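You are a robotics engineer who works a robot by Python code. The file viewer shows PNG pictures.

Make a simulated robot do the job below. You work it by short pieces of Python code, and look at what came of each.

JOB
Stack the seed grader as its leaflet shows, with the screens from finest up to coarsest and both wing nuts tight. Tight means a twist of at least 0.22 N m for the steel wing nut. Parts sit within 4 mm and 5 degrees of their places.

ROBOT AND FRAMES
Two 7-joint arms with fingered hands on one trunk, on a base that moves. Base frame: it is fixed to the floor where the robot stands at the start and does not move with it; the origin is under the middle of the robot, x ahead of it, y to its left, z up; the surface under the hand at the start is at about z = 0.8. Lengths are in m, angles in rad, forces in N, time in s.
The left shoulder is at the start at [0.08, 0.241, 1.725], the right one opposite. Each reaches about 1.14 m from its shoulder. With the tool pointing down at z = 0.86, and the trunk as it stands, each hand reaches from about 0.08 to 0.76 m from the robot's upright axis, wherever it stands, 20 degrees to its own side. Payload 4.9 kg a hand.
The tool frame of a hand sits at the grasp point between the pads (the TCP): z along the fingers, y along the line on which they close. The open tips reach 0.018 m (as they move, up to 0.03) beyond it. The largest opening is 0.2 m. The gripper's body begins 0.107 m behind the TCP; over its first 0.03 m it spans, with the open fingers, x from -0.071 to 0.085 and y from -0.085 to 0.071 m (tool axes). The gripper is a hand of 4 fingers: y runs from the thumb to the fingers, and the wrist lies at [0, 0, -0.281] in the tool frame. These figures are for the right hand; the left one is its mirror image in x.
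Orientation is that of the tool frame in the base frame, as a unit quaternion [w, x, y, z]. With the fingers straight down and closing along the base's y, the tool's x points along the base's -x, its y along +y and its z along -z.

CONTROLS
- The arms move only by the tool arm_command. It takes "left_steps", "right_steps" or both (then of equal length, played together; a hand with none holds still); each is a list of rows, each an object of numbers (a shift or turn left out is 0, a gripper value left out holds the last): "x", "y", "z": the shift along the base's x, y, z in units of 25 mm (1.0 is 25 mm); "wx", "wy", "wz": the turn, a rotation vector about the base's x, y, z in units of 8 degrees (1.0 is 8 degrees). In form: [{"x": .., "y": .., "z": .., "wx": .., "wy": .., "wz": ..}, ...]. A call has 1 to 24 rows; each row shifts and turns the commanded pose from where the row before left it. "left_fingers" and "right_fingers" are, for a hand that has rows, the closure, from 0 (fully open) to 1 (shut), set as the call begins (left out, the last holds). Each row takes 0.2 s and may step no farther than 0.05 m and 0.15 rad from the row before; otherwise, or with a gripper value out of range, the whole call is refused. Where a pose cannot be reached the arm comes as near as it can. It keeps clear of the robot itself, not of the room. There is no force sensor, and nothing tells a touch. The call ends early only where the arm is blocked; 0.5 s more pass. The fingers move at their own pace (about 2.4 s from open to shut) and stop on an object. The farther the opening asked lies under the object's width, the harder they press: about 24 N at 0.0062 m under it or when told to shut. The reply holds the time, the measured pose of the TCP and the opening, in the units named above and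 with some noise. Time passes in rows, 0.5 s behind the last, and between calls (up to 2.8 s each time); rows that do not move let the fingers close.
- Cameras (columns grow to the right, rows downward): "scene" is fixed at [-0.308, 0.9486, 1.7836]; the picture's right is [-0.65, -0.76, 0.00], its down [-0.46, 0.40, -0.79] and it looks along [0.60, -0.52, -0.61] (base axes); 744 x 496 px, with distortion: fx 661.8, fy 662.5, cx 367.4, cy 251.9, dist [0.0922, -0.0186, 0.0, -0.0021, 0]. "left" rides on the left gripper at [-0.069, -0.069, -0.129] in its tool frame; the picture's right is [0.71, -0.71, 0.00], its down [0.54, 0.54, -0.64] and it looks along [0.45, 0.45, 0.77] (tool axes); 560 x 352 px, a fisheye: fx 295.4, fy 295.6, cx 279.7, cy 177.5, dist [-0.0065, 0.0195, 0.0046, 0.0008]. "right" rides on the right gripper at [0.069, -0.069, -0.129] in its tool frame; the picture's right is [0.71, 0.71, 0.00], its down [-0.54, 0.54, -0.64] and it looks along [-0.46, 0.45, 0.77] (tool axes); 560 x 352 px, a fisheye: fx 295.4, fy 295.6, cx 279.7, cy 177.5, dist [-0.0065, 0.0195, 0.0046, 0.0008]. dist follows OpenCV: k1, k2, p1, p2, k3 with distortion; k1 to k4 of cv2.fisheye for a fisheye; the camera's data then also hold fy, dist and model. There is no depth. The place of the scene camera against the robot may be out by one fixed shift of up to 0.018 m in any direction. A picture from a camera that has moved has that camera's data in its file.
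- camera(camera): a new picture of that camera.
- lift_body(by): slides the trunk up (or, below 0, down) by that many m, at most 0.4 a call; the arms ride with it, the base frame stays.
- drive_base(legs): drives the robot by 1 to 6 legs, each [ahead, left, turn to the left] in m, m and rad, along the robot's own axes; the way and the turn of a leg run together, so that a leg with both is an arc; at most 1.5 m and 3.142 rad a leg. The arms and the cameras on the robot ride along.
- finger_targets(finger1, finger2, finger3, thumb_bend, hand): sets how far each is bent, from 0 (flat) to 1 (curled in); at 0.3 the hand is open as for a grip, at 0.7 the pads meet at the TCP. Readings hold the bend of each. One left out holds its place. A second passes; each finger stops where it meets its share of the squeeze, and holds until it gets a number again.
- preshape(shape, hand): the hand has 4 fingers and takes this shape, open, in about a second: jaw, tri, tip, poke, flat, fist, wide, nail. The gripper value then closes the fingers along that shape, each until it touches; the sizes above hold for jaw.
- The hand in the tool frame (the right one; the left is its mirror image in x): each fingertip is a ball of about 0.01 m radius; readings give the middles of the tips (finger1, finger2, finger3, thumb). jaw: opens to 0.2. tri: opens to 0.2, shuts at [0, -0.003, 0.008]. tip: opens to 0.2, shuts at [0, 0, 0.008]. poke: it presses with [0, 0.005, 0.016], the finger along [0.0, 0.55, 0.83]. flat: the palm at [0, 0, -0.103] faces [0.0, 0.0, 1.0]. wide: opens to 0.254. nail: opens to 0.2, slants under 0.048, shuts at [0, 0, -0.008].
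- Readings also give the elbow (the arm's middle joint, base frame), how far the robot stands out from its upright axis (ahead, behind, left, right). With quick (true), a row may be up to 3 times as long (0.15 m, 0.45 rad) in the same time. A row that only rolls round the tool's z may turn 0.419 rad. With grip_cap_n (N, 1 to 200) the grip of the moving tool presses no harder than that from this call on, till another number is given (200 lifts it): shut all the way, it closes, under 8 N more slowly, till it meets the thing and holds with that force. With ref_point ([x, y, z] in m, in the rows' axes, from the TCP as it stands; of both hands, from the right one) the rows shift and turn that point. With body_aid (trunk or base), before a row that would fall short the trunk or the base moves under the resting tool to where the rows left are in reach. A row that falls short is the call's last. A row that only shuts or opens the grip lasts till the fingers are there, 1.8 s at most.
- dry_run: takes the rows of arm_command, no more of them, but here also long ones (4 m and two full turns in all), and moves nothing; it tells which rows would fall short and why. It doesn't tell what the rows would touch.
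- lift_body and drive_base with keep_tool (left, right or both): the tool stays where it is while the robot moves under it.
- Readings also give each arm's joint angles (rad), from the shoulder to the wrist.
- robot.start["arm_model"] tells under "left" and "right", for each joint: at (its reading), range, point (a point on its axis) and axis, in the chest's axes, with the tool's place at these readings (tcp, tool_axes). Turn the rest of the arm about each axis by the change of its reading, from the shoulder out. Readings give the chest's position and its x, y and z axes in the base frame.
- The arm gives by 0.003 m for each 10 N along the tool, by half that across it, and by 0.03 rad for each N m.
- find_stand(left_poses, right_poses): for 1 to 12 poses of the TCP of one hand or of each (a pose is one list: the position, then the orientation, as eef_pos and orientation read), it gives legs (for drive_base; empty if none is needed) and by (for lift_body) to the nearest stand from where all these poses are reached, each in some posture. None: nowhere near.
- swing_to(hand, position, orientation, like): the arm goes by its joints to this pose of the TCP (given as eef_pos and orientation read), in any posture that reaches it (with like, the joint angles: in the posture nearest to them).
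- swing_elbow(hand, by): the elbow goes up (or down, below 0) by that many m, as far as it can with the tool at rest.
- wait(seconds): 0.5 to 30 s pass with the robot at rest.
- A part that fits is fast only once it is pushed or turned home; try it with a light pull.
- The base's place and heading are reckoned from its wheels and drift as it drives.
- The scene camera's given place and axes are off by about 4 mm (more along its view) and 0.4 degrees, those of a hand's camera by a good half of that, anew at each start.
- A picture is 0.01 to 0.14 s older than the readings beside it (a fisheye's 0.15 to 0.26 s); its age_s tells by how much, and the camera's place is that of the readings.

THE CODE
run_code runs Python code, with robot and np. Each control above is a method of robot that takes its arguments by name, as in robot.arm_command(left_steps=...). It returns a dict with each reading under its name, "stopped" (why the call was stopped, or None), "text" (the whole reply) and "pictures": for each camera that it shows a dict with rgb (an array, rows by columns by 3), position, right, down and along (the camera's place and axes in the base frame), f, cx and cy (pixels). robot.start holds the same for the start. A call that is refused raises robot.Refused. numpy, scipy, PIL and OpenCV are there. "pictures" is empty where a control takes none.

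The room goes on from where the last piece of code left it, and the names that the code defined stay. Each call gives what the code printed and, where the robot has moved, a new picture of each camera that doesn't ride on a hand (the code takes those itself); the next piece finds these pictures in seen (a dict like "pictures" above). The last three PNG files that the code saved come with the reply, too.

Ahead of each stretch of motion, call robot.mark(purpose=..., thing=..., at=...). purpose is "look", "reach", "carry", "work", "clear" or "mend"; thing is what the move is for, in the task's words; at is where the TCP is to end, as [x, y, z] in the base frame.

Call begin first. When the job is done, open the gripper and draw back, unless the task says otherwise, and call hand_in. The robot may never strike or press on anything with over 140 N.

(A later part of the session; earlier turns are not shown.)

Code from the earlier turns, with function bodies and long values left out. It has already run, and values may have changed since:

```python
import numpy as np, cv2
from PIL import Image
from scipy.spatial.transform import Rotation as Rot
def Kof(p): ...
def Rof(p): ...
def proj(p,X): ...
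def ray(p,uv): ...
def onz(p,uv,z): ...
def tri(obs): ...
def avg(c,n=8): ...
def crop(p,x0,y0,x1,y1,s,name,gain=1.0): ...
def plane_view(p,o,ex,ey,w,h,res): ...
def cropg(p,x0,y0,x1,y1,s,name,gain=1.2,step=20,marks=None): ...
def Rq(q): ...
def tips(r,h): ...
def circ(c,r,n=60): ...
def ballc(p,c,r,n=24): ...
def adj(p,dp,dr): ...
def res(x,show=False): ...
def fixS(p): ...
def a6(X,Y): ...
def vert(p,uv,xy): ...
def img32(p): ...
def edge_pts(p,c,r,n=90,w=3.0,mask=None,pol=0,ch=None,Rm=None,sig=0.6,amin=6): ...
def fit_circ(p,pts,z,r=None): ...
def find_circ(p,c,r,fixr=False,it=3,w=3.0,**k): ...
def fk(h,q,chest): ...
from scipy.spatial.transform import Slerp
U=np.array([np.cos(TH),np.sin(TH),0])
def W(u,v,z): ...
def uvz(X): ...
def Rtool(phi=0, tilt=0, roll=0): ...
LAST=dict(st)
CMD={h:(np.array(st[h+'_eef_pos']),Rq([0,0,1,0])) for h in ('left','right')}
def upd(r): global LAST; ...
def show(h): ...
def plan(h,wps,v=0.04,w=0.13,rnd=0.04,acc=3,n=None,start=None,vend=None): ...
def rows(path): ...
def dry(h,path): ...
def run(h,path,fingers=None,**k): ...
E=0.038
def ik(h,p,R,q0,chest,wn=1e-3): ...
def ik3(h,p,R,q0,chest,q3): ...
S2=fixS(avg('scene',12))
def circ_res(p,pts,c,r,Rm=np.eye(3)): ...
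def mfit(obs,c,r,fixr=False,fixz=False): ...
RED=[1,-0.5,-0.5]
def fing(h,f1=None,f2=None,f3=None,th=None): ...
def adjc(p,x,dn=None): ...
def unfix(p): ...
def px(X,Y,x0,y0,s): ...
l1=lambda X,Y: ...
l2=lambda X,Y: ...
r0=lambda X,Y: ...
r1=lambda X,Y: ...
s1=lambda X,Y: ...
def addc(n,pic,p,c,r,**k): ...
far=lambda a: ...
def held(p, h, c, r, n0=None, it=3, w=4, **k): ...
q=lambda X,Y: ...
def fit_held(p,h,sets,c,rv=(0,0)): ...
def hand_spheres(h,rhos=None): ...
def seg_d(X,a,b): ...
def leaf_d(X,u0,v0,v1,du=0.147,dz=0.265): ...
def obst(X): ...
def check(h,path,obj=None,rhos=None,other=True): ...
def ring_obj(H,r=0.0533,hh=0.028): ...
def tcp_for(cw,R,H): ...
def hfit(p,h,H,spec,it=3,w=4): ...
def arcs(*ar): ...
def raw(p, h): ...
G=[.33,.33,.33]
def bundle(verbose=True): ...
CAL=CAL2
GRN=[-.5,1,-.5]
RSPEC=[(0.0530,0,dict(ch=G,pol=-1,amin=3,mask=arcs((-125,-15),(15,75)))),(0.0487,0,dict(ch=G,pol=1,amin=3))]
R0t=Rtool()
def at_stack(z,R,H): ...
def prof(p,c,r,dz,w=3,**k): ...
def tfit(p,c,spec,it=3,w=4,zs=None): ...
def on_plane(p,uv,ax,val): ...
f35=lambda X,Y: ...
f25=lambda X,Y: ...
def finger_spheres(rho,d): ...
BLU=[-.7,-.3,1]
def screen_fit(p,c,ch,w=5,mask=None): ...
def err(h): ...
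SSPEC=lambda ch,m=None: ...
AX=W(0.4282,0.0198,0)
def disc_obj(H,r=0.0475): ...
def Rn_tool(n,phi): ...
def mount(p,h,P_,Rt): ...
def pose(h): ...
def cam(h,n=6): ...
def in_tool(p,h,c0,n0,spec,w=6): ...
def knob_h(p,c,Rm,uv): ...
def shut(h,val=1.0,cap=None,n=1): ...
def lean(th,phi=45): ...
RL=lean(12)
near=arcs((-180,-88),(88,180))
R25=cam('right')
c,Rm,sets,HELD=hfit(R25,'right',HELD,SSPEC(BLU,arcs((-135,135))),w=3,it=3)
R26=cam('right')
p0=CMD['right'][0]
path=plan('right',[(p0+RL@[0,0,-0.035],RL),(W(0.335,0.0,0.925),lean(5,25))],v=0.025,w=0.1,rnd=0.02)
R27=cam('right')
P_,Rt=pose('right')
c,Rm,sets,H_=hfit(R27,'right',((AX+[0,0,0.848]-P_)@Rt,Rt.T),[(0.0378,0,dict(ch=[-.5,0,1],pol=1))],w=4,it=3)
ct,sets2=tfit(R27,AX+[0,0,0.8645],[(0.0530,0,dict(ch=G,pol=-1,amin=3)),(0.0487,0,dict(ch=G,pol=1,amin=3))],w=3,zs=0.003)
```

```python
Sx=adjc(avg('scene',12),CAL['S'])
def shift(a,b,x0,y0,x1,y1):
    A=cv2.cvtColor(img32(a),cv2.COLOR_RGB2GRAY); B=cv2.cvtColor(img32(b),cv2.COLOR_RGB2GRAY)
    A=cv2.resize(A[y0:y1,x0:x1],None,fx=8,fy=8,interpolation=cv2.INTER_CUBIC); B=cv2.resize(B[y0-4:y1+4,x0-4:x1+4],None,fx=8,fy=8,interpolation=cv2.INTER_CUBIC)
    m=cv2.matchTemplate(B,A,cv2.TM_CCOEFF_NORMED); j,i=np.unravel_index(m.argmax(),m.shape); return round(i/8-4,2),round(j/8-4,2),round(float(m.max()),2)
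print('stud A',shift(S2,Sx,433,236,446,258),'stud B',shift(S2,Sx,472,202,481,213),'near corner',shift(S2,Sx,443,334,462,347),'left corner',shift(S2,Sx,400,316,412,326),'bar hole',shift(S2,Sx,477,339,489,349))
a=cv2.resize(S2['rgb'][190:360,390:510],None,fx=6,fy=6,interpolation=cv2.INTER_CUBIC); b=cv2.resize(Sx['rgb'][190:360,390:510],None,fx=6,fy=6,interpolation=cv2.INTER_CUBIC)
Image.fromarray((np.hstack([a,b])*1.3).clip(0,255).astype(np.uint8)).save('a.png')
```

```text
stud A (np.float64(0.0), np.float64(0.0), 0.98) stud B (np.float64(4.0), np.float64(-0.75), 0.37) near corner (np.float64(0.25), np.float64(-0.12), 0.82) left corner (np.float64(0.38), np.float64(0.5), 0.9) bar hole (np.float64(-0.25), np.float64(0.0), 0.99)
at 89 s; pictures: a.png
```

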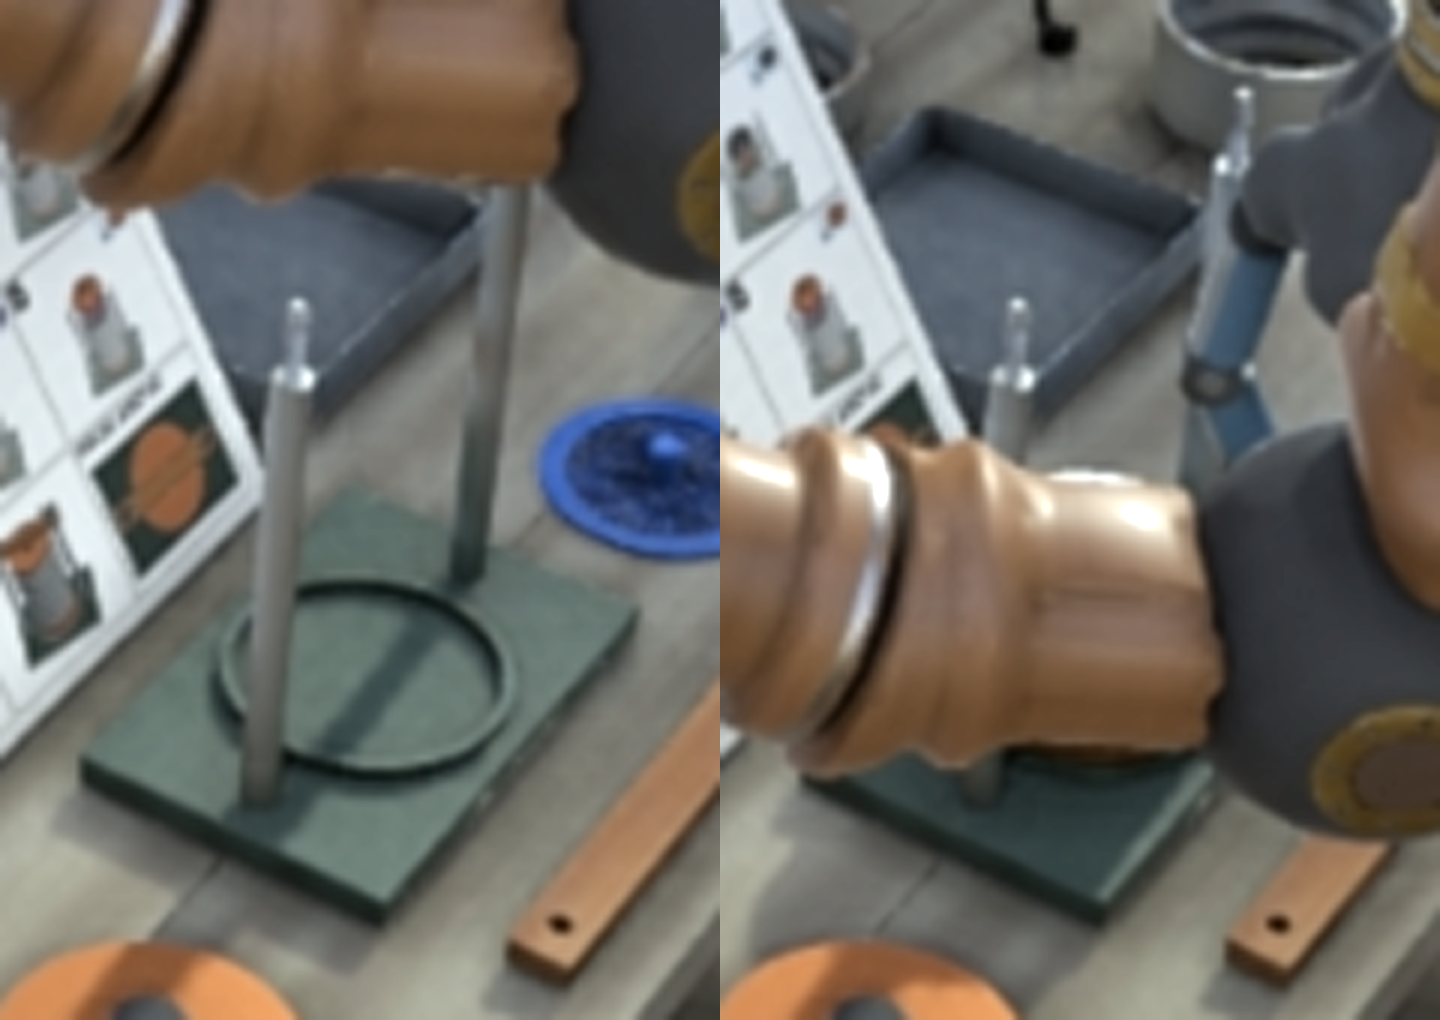

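```python
import io,contextlib,re
def safe(h,path,obj=None,rhos=None,mn=4,ignore=('table',)):
    with contextlib.redirect_stdout(io.StringIO()) as b: check(h,path,obj,rhos)
    s=b.getvalue().strip(); print(s)
    for k,v in re.findall(r"'([\w-]+)': \((-?\d+)",s):
        if int(v)<mn and not any(i in k for i in ignore): raise RuntimeError('too near: '+k)
    rw=rows(path); r=robot.dry_run(**{h+'_steps':rw[:24]})
    if 'every row is in reach' not in r['text']: print(r['text']); raise RuntimeError('reach')
def go(h,wps,obj=None,rhos=None,mn=4,fingers=None,cap=None,**k):
    path=plan(h,wps,**k); safe(h,path,obj,rhos,mn)
    return run(h,path,fingers=fingers,**({} if cap is None else {'grip_cap_n':cap}))
RING=W(0.7495,-0.233,0.830)
robot.mark(purpose='reach',thing='ring',at=list(RING-E*U))
go('right',[(W(0.30,-0.08,0.925),Rtool(10,3)),(W(0.35,-0.215,0.925),Rtool(0,2)),(np.r_[(RING-E*U)[:2],0.885],Rtool())],rhos=[0.062]*4,fingers=0.48,cap=200,v=0.042,rnd=0.07)
fing('right',0.49,0.28,0.49,0.60)
R28=cam('right')
c,sets=tfit(R28,RING,[(0.0530,0,dict(ch=G,pol=-1,amin=3)),(0.0487,0,dict(ch=G,pol=1,amin=3))],w=5)
cropg(R28,100,0,520,320,3.5,'a.png',1.4,40,marks=[proj(R28,circ(c,0.053))])
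```

```text
clear: {'hand-postB': (16, 3)} rows 17 q4 min 1.06 q6 -1.90..-1.62 q7 0.02..0.22
right t 92.7 uvz [ 0.7096 -0.2329  0.8822] err mm [-1.9  0.1 -2.8] rot err deg [ 0.13  0.39 -0.  ] w 0.1046
  bend [0.49, 0.49, 0.49, 0.49] tips [[0.062, 0.0, 0.008], [-0.001, 0.0619, 0.0082], [-0.0621, -0.0002, 0.0081], [-0.0002, -0.0618, 0.0069]]
  q [-0.225, 0.557, -0.063, 1.072, 0.037, -1.63, 0.044] elbow [0.3445, -0.1774, 1.1858] chest z 1.5421
bend [0.49, 0.36, 0.49, 0.6] tips [[0.062, 0.0, 0.008], [0.0002, 0.0943, 0.0078], [-0.0621, -0.0002, 0.0081], [0.0009, -0.034, 0.0079]] w 0.0556 fingers
target [ 0.7493 -0.2328  0.829 ] res 0.1 [155, 159] sd mm [0.1 0.1 0.1]
at 94 s; pictures: scene, a.png
```

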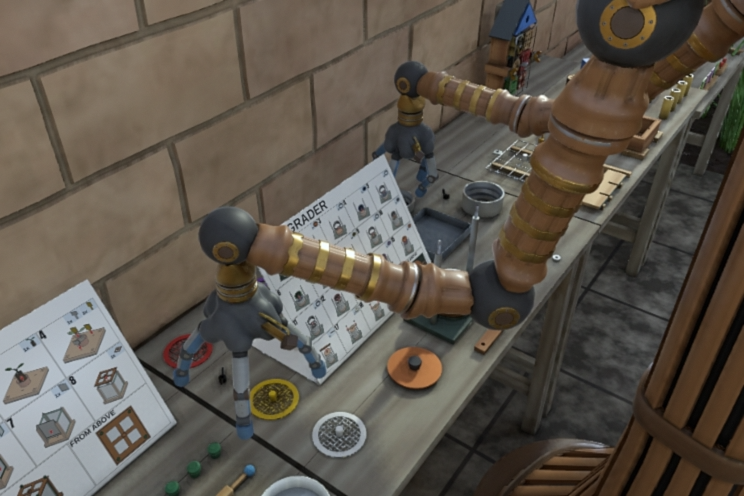

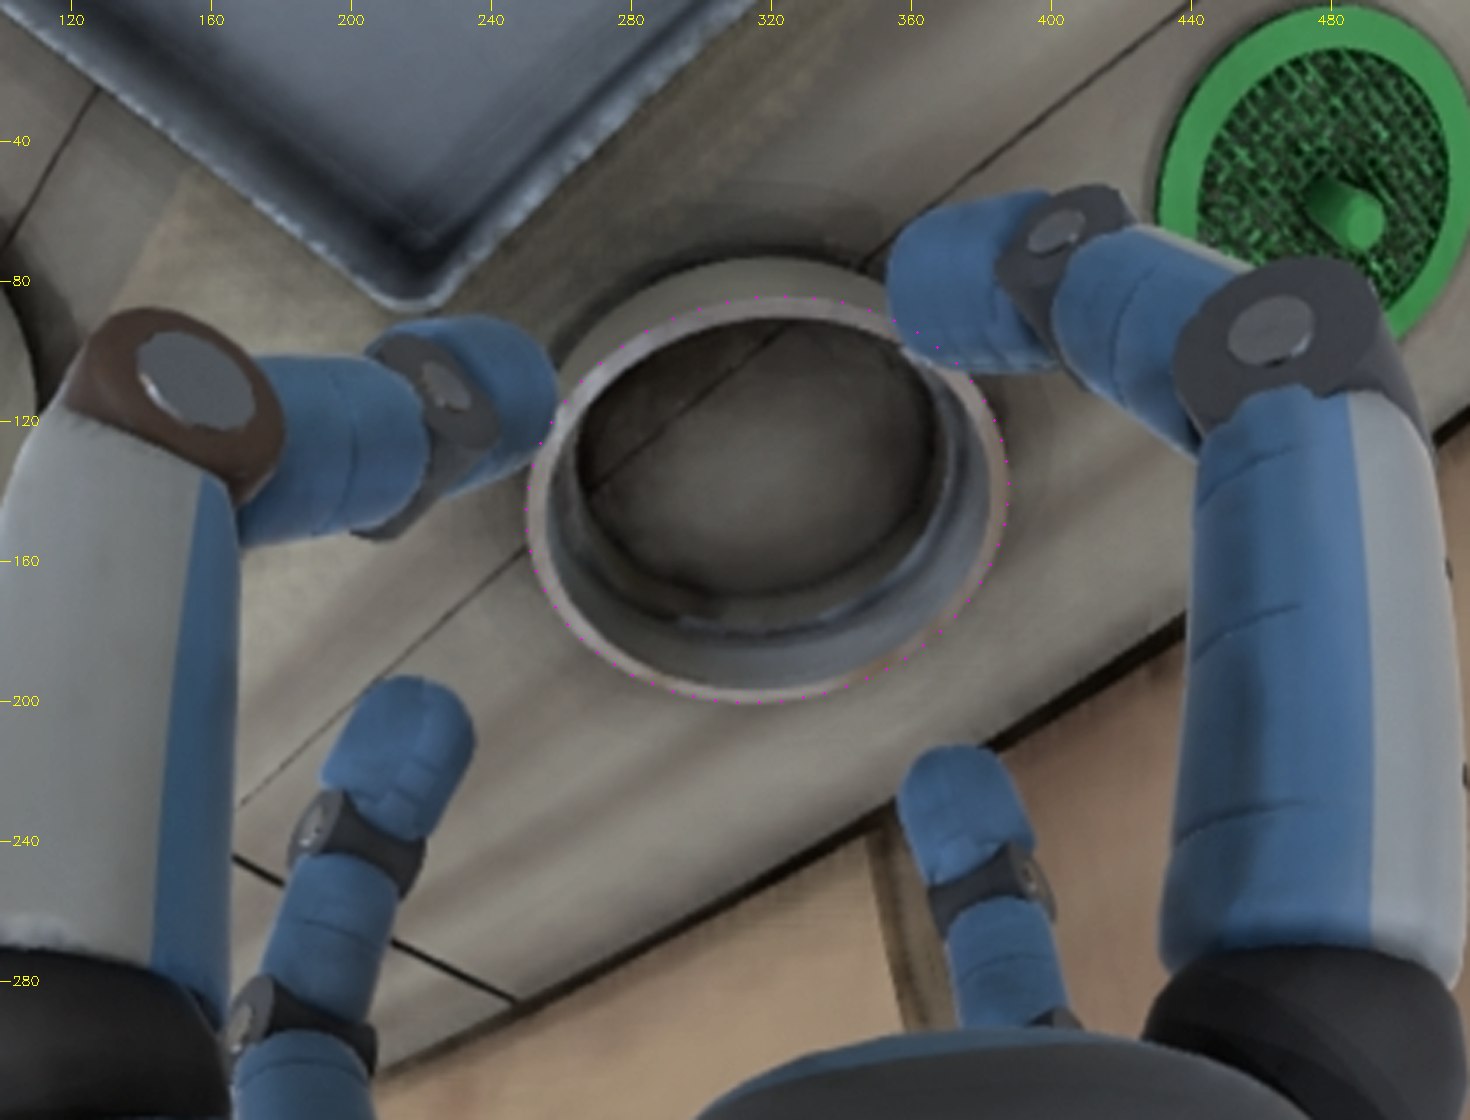

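```python
RING=c
RSPEC2=[(0.0530,0,dict(ch=G,pol=-1,amin=3)),(0.0487,0,dict(ch=G,pol=1,amin=3))]
def grab_ring_off(c):
    go('right',[(c-0.039*U+[0,0,-0.0015]+W(0.001,0,0),Rtool())],v=0.011,acc=3)
    p=cam('right'); c2,_=tfit(p,c,RSPEC2,w=5)
    rad=np.linalg.norm((tips(LAST,'right')-c2)[:,:2],axis=1); print('tip radii',rad.round(4))
    assert np.linalg.norm(c2-c)<0.005
    fing('right',0.552,0.357,0.552,0.655)
    p=cam('right'); P_,Rt=pose('right')
    o=hfit(p,'right',(np.array([0,0.0398,-0.002]),Rt.T),RSPEC,w=4); return p,o
R29,(c,Rm,sets,HELD)=grab_ring_off(RING)
cropg(R29,200,60,460,280,4.5,'a.png',1.5,20,marks=[s[0] for s in sets])
```

```text
clear: {'hand-table': (8, 8)} rows 8 q4 min 0.91 q6 -1.63..-1.48 q7 0.04..0.05
right t 96.1 uvz [ 0.7105 -0.2336  0.8286] err mm [-0.8 -0.8  1.1] rot err deg [0.18 0.14 0.16] w 0.0556
  bend [0.49, 0.28, 0.49, 0.6] tips [[0.062, 0.0, 0.008], [-0.0004, 0.1134, 0.0068], [-0.0621, -0.0002, 0.0081], [0.0009, -0.034, 0.0079]]
  q [-0.229, 0.576, -0.063, 0.906, 0.038, -1.48, 0.042] elbow [0.349, -0.1771, 1.19] chest z 1.5421
target [ 0.7496 -0.2334  0.8305] res 0.1 [127, 146] sd mm [0.1 0.  0.1]
tip radii [0.0732 0.0743 0.0736 0.0731]
bend [0.55, 0.34, 0.55, 0.65] tips [[0.0478, -0.0002, 0.0087], [-0.0001, 0.1007, 0.0083], [-0.0455, -0.0007, 0.0081], [-0.0004, -0.0226, 0.008]] w 0.0377 fingers
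centre [ 0.751  -0.233   0.8304] in tool [ 0.0007  0.0396 -0.0009] normal lean deg (u,v) [0.02 0.05] res 0.2 [37, 146]
at 98 s; pictures: scene, a.png
```

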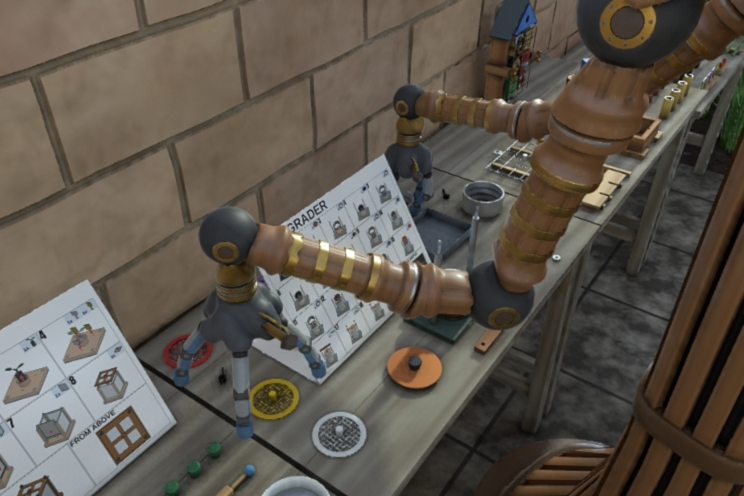

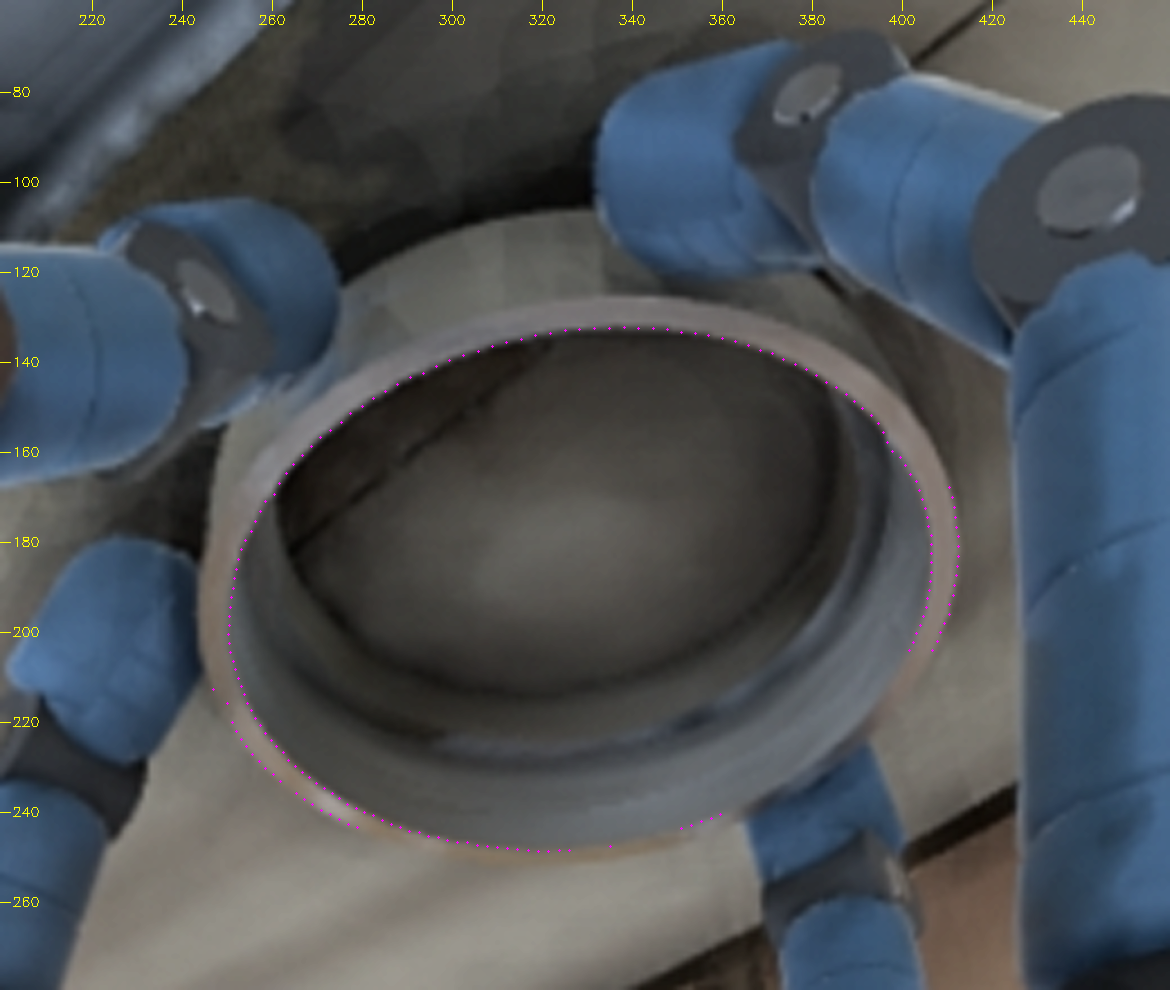

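```python
AX=W(0.4282,0.0195,0); RIM=[0.8425,0.8645]
robot.mark(purpose='carry',thing='ring',at=list(at_stack(0.8865,R0t,HELD)))
p0=CMD['right'][0]
go('right',[(p0+W(-0.003,0,0.075),None),(W(0.36,-0.225,0.92),None),(W(0.27,-0.11,0.925),None),(W(0.28,0.02,0.92),None),(at_stack(0.9095,R0t,HELD)+W(0.001,0,0),R0t)],obj=ring_obj(HELD,hh=0.03),v=0.04,rnd=0.06)
R30=cam('right')
c,Rm,sets,HELD=hfit(R30,'right',HELD,RSPEC,w=3)
cropg(R30,200,50,460,280,5.5,'a.png',1.5,20,marks=[(proj(R30,c+(circ([0,0,0],rr))@Rm.T),(0,255,0)) for rr in (0.053,0.0487)]+[proj(R30,circ(AX+[0,0,z],rr)) for rr,z in ((0.053,0.8645),(0.0487,0.8645),(0.053,0.8425),(0.053,0.8205),(0.0378,0.8485))])
```

```text
clear: {'hand-postA': (13, 23), 'hand-postB': (11, 23), 'hand-table': (15, 1), 'obj-postA': (15, 23), 'obj-postB': (13, 23), 'obj-table': (4, 1)} rows 23 q4 min 0.93 q6 -1.93..-1.50 q7 0.04..0.73
right t 102.5 uvz [0.3892 0.0206 0.9068] err mm [-0.4  1.7 -1.8] rot err deg [-0.21  0.27  0.16] w 0.0369
  bend [0.55, 0.35, 0.54, 0.65] tips [[0.0478, -0.0003, 0.0085], [-0.0013, 0.0996, 0.0068], [-0.0486, 0.001, 0.0082], [-0.0003, -0.0227, 0.008]]
  q [-0.368, 0.028, -0.517, 1.871, 0.014, -1.899, 0.653] elbow [0.1184, -0.2035, 1.0948] chest z 1.5436
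centre [0.429  0.0211 0.9082] in tool [ 0.0004  0.0388 -0.0009] normal lean deg (u,v) [-0.76  0.56] res 0.11 [67, 147]
at 103 s; pictures: scene, a.png
```

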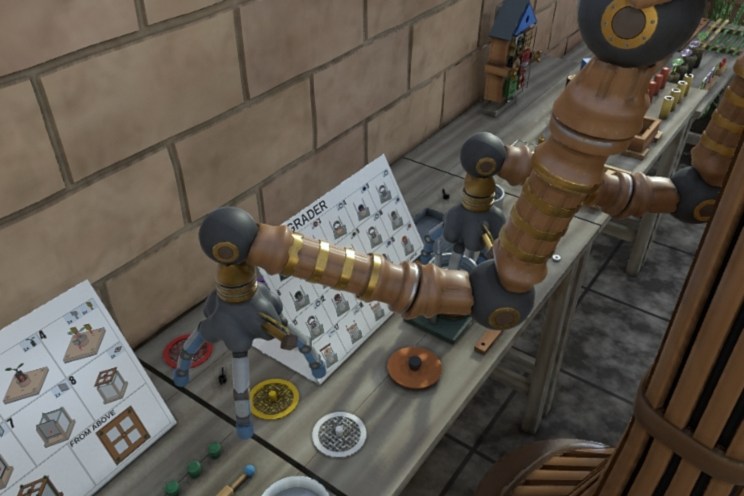

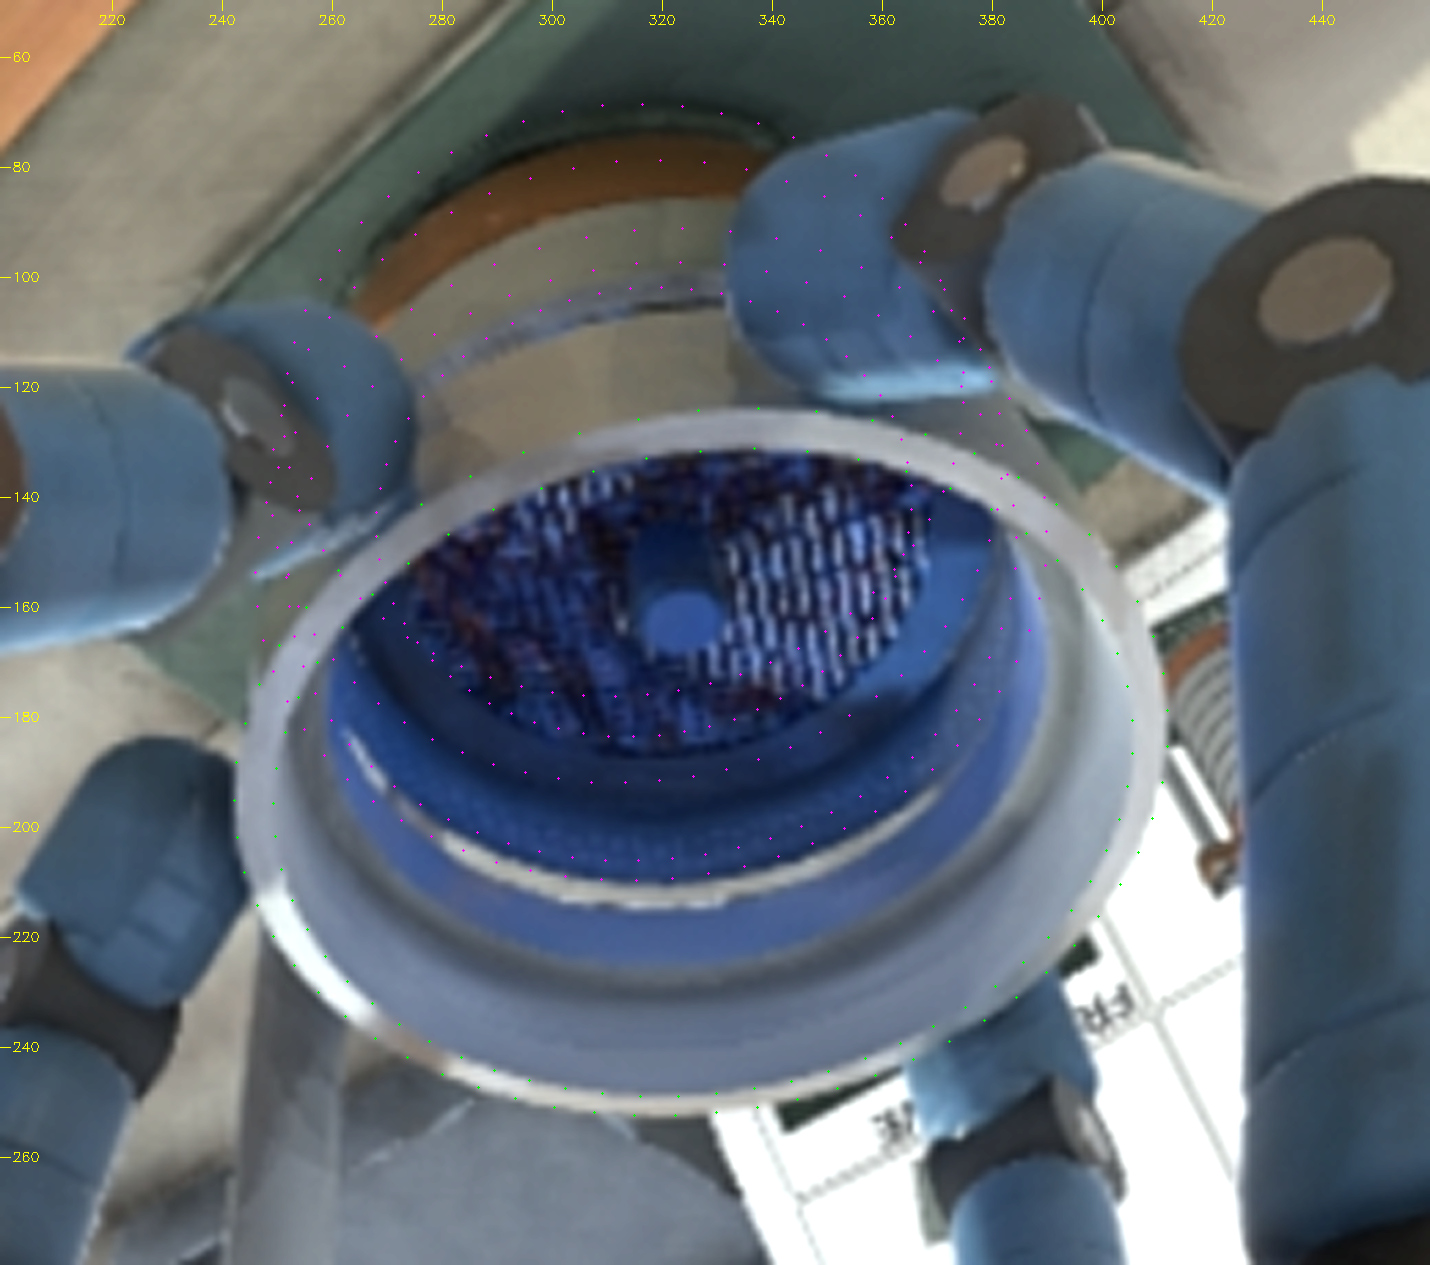

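```python
ps=[robot.camera(camera='right')['pictures']['right'] for i in range(3)]
print([ (p['age_s'],p['position']) for p in ps])
R31=cam('right')
print('image shift since',shift(R30,R31,290,66,325,100),shift(R30,R31,305,145,340,175))
c,Rm,sets,HELD=hfit(R31,'right',HELD,RSPEC,w=3)
def stack_spec(zr):
    nearw=arcs((138,180),(-180,-172))
    return [(0.0487,0,dict(ch=G,pol=1,amin=4,mask=arcs((-95,-5)))),(0.0530,0,dict(ch=[0,0,1],pol=-1,amin=2,mask=nearw)),(0.0530,0.8425-zr,dict(ch=RED,pol=1,mask=nearw)),(0.0530,0.8212-zr,dict(ch=RED,pol=-1,mask=nearw))]
ct,sets2=tfit(R31,AX+W(0.003,-0.001,0.866),stack_spec(0.8645),w=5)
print('offset',uvz(ct-c).round(4),'err',uvz(err('right')).round(4))
cropg(R31,230,50,430,240,6,'a.png',1.5,20,marks=[s[0] for s in sets2]+[(proj(R31,circ(ct,0.0487)),(0,255,0))])
```

```text
[(0.227, array([0.2929, 0.1623, 1.0371])), (0.227, array([0.2929, 0.1623, 1.0371])), (0.227, array([0.2929, 0.1623, 1.0371]))]
image shift since (np.float64(0.0), np.float64(0.0), 1.0) (np.float64(0.0), np.float64(0.0), 1.0)
centre [0.429  0.0211 0.9082] in tool [ 0.0004  0.0388 -0.0009] normal lean deg (u,v) [-0.76  0.57] res 0.1 [67, 148]
target [0.4336 0.0198 0.8662] res 0.11 [45, 11, 2, 12] sd mm [0.3 0.3 0.4]
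offset [ 0.0045 -0.0014 -0.042 ] err [ 0.0006  0.0018 -0.0012]
at 103 s; pictures: a.png
```

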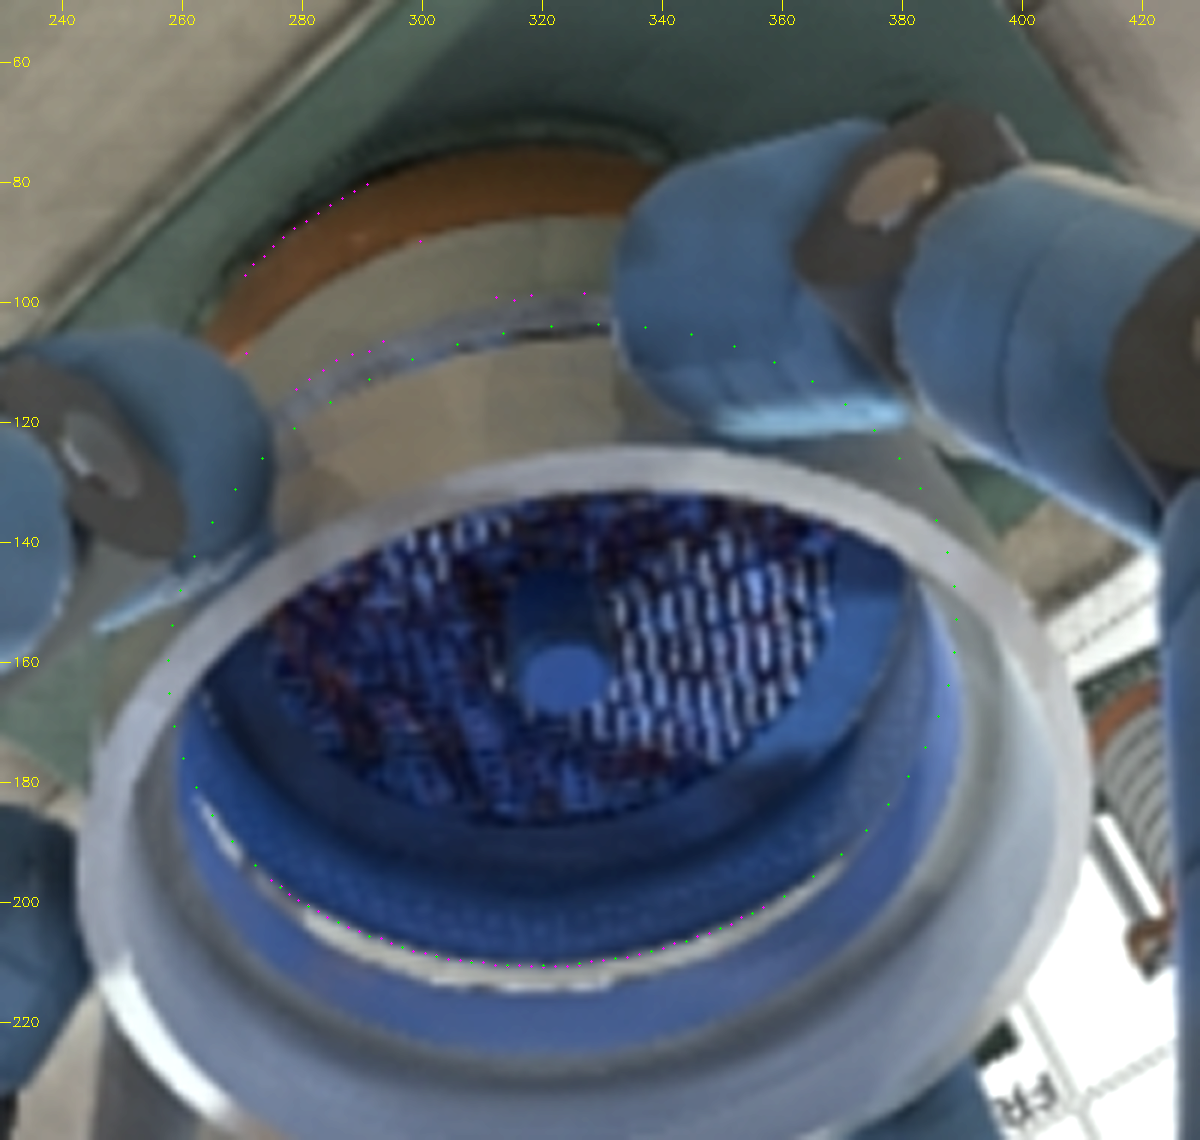

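```python
def plan2(h,wps,hold=1,**k):
    path=plan0(h,wps,**k)
    if hold:
        # soften the end: the last step is spread over further, ever smaller rows
        (p,R),(q,Q)=path[-2],path[-1]; sl=Slerp([0,1],Rot.from_matrix([R,Q]))
        path=path[:-1]+[(p+f*(q-p),sl(f).as_matrix()) for f in ([0.8,1.0] if hold==1 else [0.75,0.96,1.0])]
    return path
if 'plan0' not in globals(): plan0=plan
plan=plan2
p0=CMD['right'][0]
run('right',plan('right',[(p0+W(0,-0.001,-0.006),None)],n=1))
R31=cam('right')
c,Rm,sets,HELD=hfit(R31,'right',HELD,RSPEC,w=3)
ct,sets2=tfit(R31,AX+W(0.001,0,0.866),stack_spec(0.8645),w=5)
print('offset',uvz(ct-c).round(4),'err',uvz(err('right')).round(4))
cropg(R31,230,50,430,240,6,'a.png',1.5,20,marks=[s[0] for s in sets2]+[(proj(R31,circ(ct,0.0487)),(0,255,0))])
```

```text
right t 103.3 uvz [0.3882 0.0181 0.9014] err mm [-1.4  0.3 -1.2] rot err deg [-0.21  0.27  0.09] w 0.0369
  bend [0.55, 0.35, 0.54, 0.65] tips [[0.0478, -0.0003, 0.0085], [-0.0013, 0.0996, 0.0068], [-0.0486, 0.001, 0.0082], [-0.0003, -0.0227, 0.008]]
  q [-0.365, 0.017, -0.513, 1.866, 0.009, -1.883, 0.646] elbow [0.1112, -0.2076, 1.0985] chest z 1.5436
centre [0.4279 0.018  0.9034] in tool [ 0.0004  0.0387 -0.0011] normal lean deg (u,v) [-0.72  0.48] res 0.11 [67, 143]
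target [0.428  0.019  0.8665] res 0.15 [43, 9, 17] sd mm [0.2 0.4 0.4]
offset [ 0.      0.0011 -0.0369] err [-0.0004 -0.0004 -0.0002]
at 103 s; pictures: scene, a.png
```

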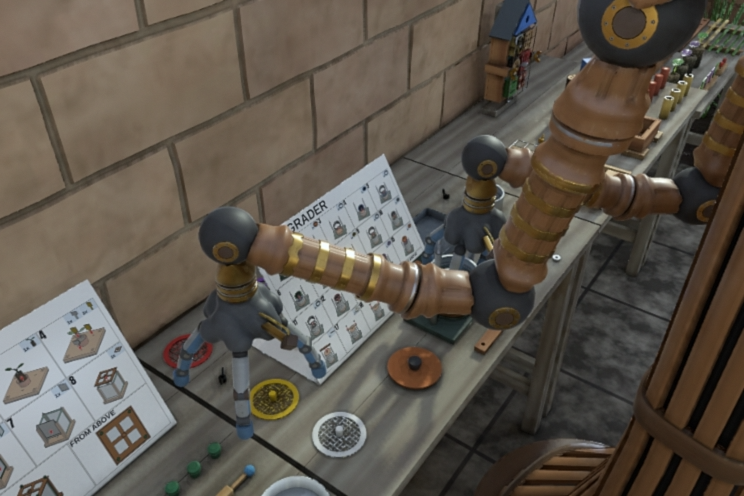

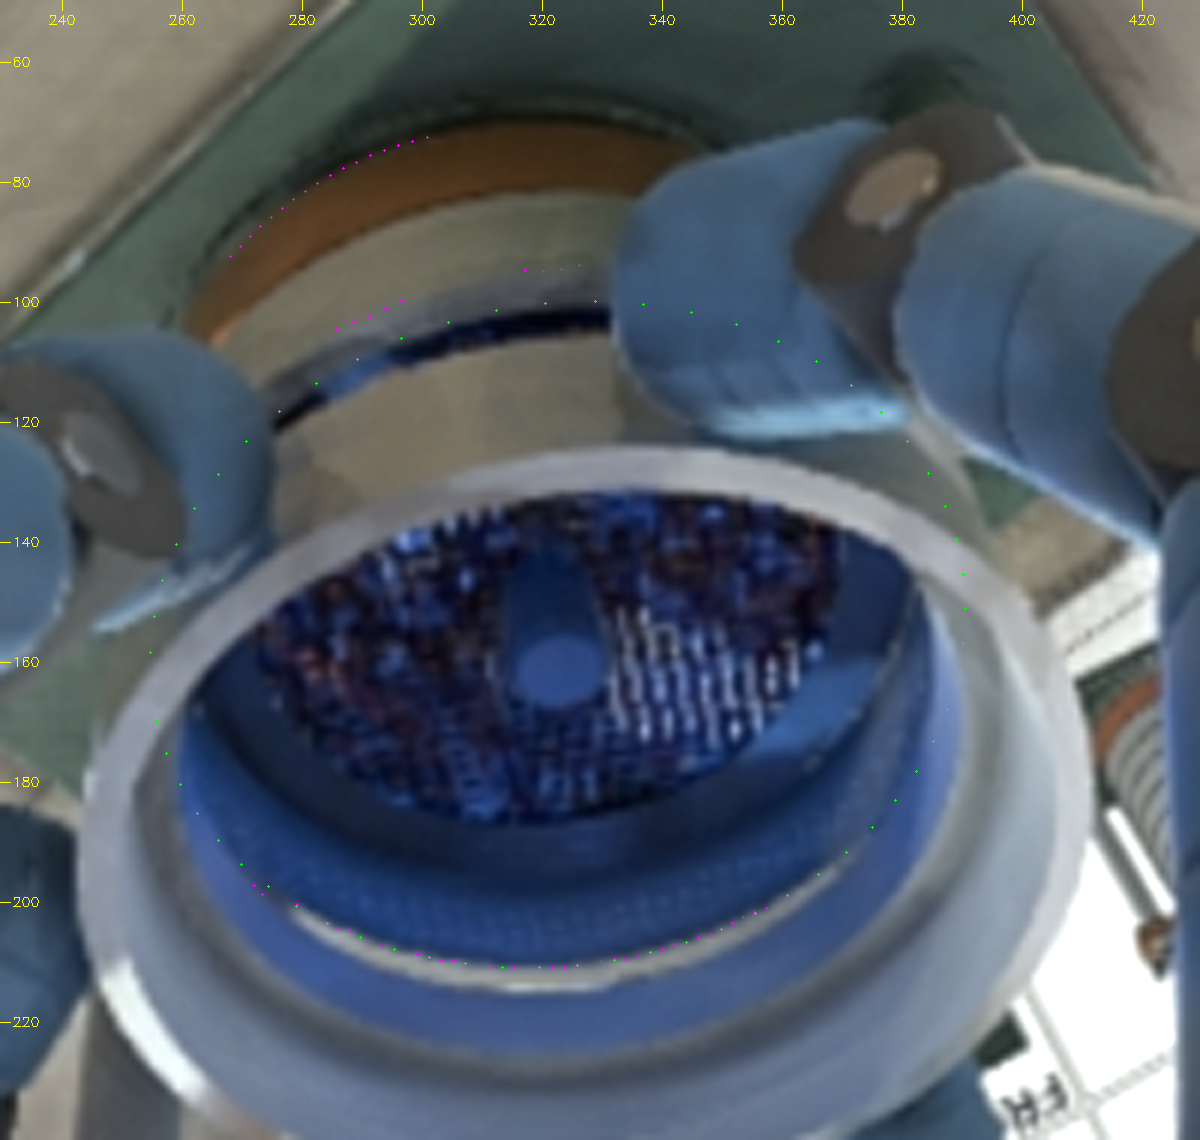

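```python
p0=CMD['right'][0]
run('right',plan('right',[(p0+W(-0.0002,0.0011,-0.004),None),(p0+W(-0.0002,0.0011,-0.0175),None)],v=0.006,rnd=0.003,acc=2))
R32=cam('right')
c,Rm,sets,H_=hfit(R32,'right',HELD,RSPEC,w=3)
print('err',uvz(err('right')).round(4))
cropg(R32,230,50,430,260,6,'a.png',1.5,20,marks=[(proj(R32,circ(c+[0,0,-d],0.053)),(0,255,0)) for d in (0.022,0.044,0.0653)])
```

```text
right t 104.8 uvz [0.3898 0.0189 0.8855] err mm [ 0.4 -0.1  0.4] rot err deg [-0.16  0.02  0.16] w 0.0379
  bend [0.55, 0.34, 0.55, 0.65] tips [[0.0478, -0.0002, 0.0073], [0.0002, 0.0987, 0.0089], [-0.0459, -0.003, 0.0093], [0.0002, -0.0225, 0.0081]]
  q [-0.365, 0.012, -0.513, 1.833, 0.003, -1.843, 0.642] elbow [0.1121, -0.2073, 1.0947] chest z 1.5436
centre [0.4287 0.0196 0.887 ] in tool [ 0.0004  0.0388 -0.0012] normal lean deg (u,v) [-0.11  0.09] res 0.1 [61, 156]
err [0.0005 0.0002 0.0008]
at 105 s; pictures: scene, a.png
```

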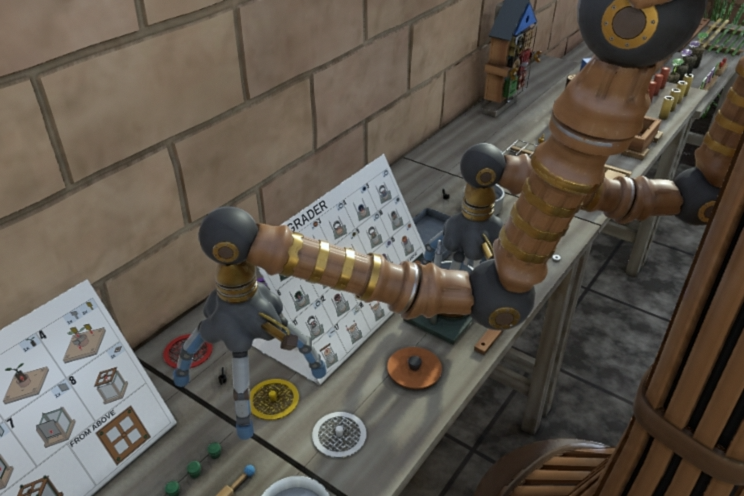

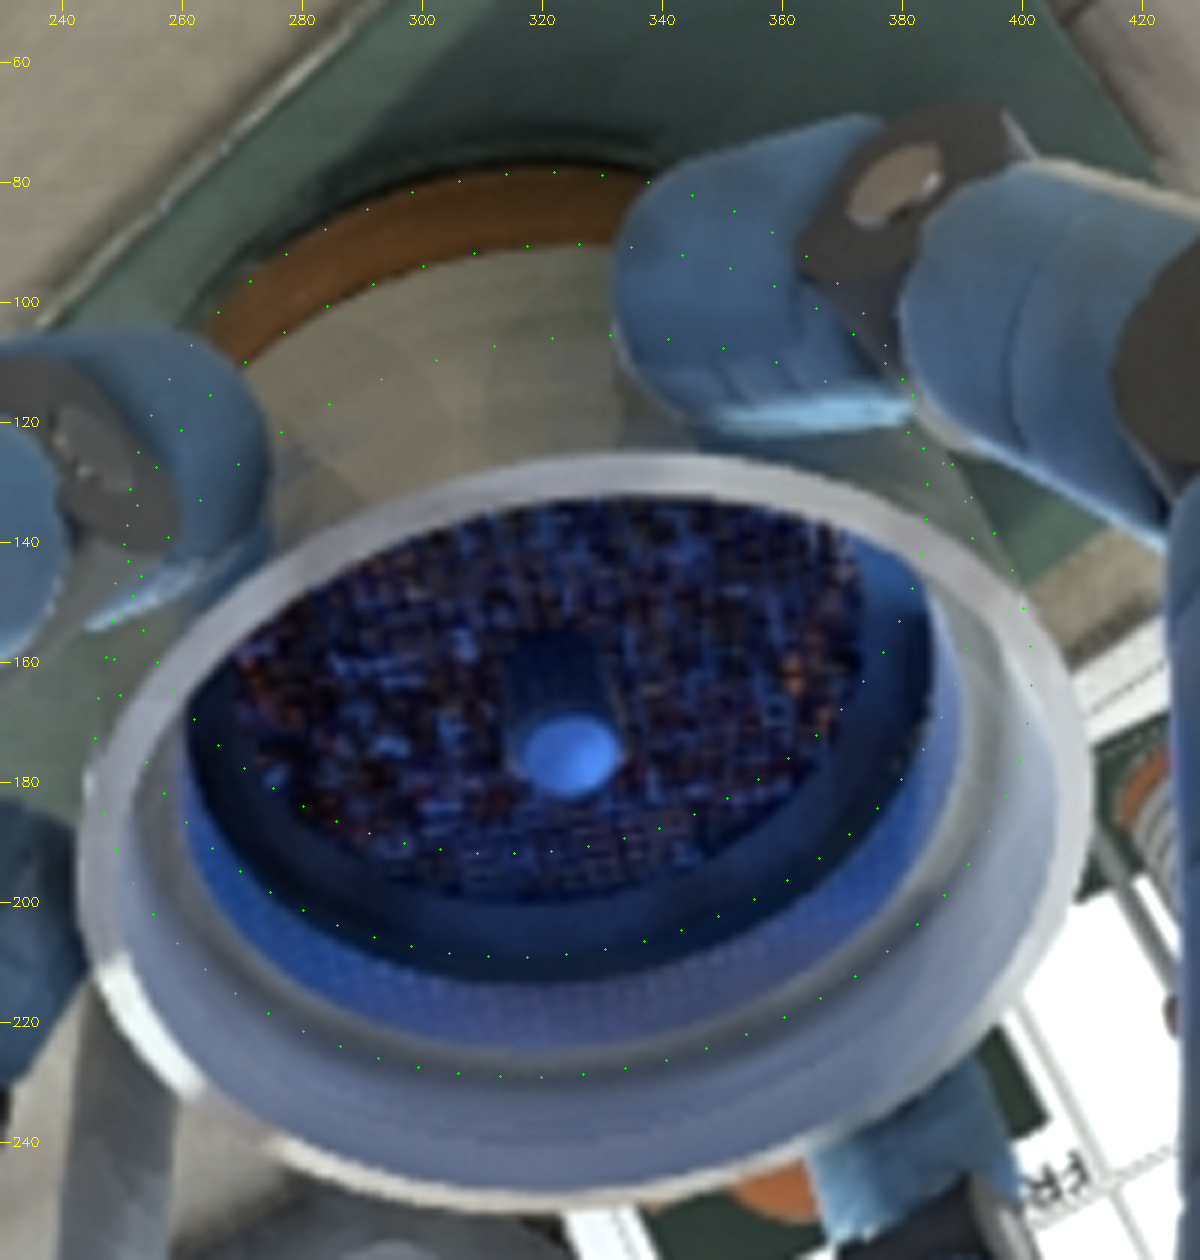

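```python
RIM.append(0.8868)
GR=W(0.7865,-0.0835,0.8025); R45=Rtool(45)
robot.mark(purpose='clear',thing='ring',at=list(W(0.27,0.0,0.93)))
fing('right',0.505,0.29,0.505,0.61)
go('right',[(W(0.387,0.0195,0.932),None),(W(0.27,0.012,0.932),None),(W(0.275,-0.13,0.93),Rtool(5))],v=0.036,rnd=0.045,hold=0) if False else None
robot.mark(purpose='reach',thing='green screen',at=list(GR+[0,0,0.021]))
path=plan('right',[(W(0.387,0.0195,0.932),None),(W(0.27,0.012,0.932),None),(W(0.28,-0.17,0.93),Rtool(5)),(W(0.45,-0.225,0.93),Rtool(15)),(W(0.76,-0.19,0.93),Rtool(40)),(W(0.7865,-0.0835,0.935),R45)],v=0.044,rnd=0.06)
k=13
safe('right',path[:k+1]); print(uvz(path[k][0]))
check('right',path[k:],rhos=[0.06,0.1,0.06,0.035]); print(len(path))
r=robot.dry_run(right_steps=rows([path[0],path[-1]])); print(r['text'])
```

```text
bend [0.5, 0.28, 0.5, 0.61] tips [[0.0591, 0.0002, 0.0084], [0.0002, 0.1122, 0.0073], [-0.0588, -0.0018, 0.0078], [0.0009, -0.0333, 0.0083]] w 0.0528 fingers
clear: {'hand-postA': (12, 1), 'hand-postB': (10, 1)} rows 13 q4 min 1.85 q6 -1.96..-1.86 q7 -0.20..0.66
[ 0.44227082 -0.21772764  0.93      ]
clear: {'hand-leaflet': (6, 12), 'hand-wall': (11, 12)} rows 12 q4 min 0.62 q6 -1.96..-1.48 q7 -0.45..-0.21
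26
every row is in reach
right fingertips at the last pose, as now bent (base frame): [[0.734, 0.132, 0.927], [0.843, 0.196, 0.928], [0.834, 0.069, 0.927], [0.767, 0.073, 0.927]]
at 106 s; pictures: scene
```

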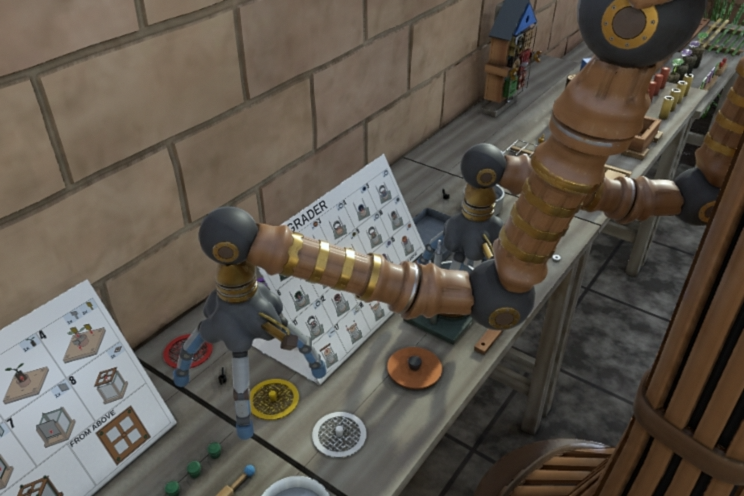

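```python
robot.mark(purpose='clear',thing='ring',at=list(W(0.275,-0.03,0.932)))
go('right',[(W(0.387,0.0195,0.932),None),(W(0.28,0.014,0.932),None),(W(0.275,-0.04,0.932),None)],v=0.036,rnd=0.045,hold=0)
robot.mark(purpose='reach',thing='green screen',at=list(GR+[0,0,0.021]))
R85=Rtool(85)
go('right',[(W(0.29,-0.17,0.93),Rtool(10)),(W(0.45,-0.215,0.93),Rtool(30)),(W(0.73,-0.19,0.93),Rtool(70)),(W(0.7865,-0.0835,0.935),R85)],rhos=[0.05,0.07,0.05,0.035],fingers=0.85,v=0.044,rnd=0.07)
R33=cam('right')
c=screen_fit(R33,GR,GRN,w=6)
cropg(R33,100,0,520,320,3.5,'a.png',1.4,40,marks=[proj(R33,circ(c,0.0475))])
```

```text
clear: {'hand-postA': (11, 1), 'hand-postB': (10, 1)} rows 8 q4 min 1.85 q6 -1.96..-1.86 q7 0.50..0.67
right t 108.1 uvz [ 0.274  -0.0383  0.931 ] err mm [-1.   1.7 -1. ] rot err deg [0.02 0.16 0.25] w 0.0529
  bend [0.5, 0.28, 0.5, 0.61] tips [[0.0591, 0.0002, 0.0084], [-0.0001, 0.114, 0.0071], [-0.0581, 0.0, 0.0075], [0.0009, -0.0333, 0.0083]]
  q [-0.389, -0.284, -0.442, 2.197, -0.129, -1.934, 0.532] elbow [-0.0088, -0.256, 1.1] chest z 1.5431
clear: {'hand-wall': (-1, 19)} rows 19 q4 min 0.61 q6 -1.96..-1.48 q7 -1.17..0.50
Traceback (most recent call last):
  File "code83", line 6, in <module>
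    go('right',[(W(0.29,-0.17,0.93),Rtool(10)),(W(0.45,-0.215,0.93),Rtool(30)),(W(0.73,-0.19,0.93),Rtool(70)),(W(0.7865,-0.0835,0.935),R85)],rhos=[0.05,0.07,0.05,0.035],fingers=0.85,v=0.044,rnd=0.07)
    ~~^^^^^^^^^^^^^^^^^^^^^^^^^^^^^^^^^^^^^^^^^^^^^^^^^^^^^^^^^^^^^^^^^^^^^^^^^^^^^^^^^^^^^^^^^^^^^^^^^^^^^^^^^^^^^^^^^^^^^^^^^^^^^^^^^^^^^^^^^^^^^^^^^^^^^^^^^^^^^^^^^^^^^^^^^^^^^^^^^^^^^^^^^^^^^^^^^
  File "code76", line 11, in go
    path=plan(h,wps,**k); safe(h,path,obj,rhos,mn)
                          ~~~~^^^^^^^^^^^^^^^^^^^^
  File "code76", line 7, in safe
    if int(v)<mn and not any(i in k for i in ignore): raise RuntimeError('too near: '+k)
                                                      ^^^^^^^^^^^^^^^^^^^^^^^^^^^^^^^^^^
RuntimeError: too near: hand-wall
at 108 s; pictures: scene
```

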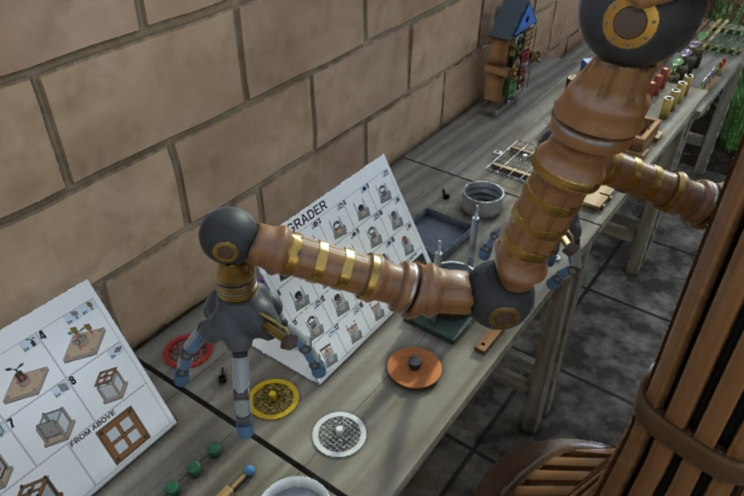

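```python
R85=Rtool(72)
path=plan('right',[(W(0.29,-0.17,0.93),Rtool(10)),(W(0.45,-0.215,0.93),Rtool(30)),(W(0.73,-0.19,0.93),Rtool(62)),(W(0.7865,-0.0835,0.935),R85)],v=0.044,rnd=0.07)
safe('right',path[:11]); safe('right',path,rhos=[0.027]*4)
run('right',path,fingers=0.85)
R33=cam('right')
c=screen_fit(R33,GR,GRN,w=6)
cropg(R33,100,0,520,320,3.5,'a.png',1.4,40,marks=[proj(R33,circ(c,0.0475))])
```

```text
clear: {'hand-postB': (19, 2)} rows 10 q4 min 1.74 q6 -1.96..-1.91 q7 -0.56..0.50
clear: {'hand-wall': (18, 19)} rows 19 q4 min 0.61 q6 -1.96..-1.48 q7 -0.95..0.50
right t 113.1 uvz [ 0.7838 -0.0854  0.9338] err mm [-2.7 -1.9 -1.2] rot err deg [ 0.11 -0.03 -0.21] w 0.0306
  bend [0.64, 0.64, 0.64, 0.64] tips [[0.0239, 0.0001, 0.0081], [-0.0004, 0.0256, 0.0085], [-0.025, -0.0003, 0.0085], [0.0005, -0.0256, 0.0086]]
  q [-0.407, 0.86, -0.131, 0.658, 0.099, -1.508, -1.0] elbow [0.4128, -0.0927, 1.2817] chest z 1.5424
screen [ 0.7863 -0.0831  0.8029] 0.09 114
at 113 s; pictures: scene, a.png
```

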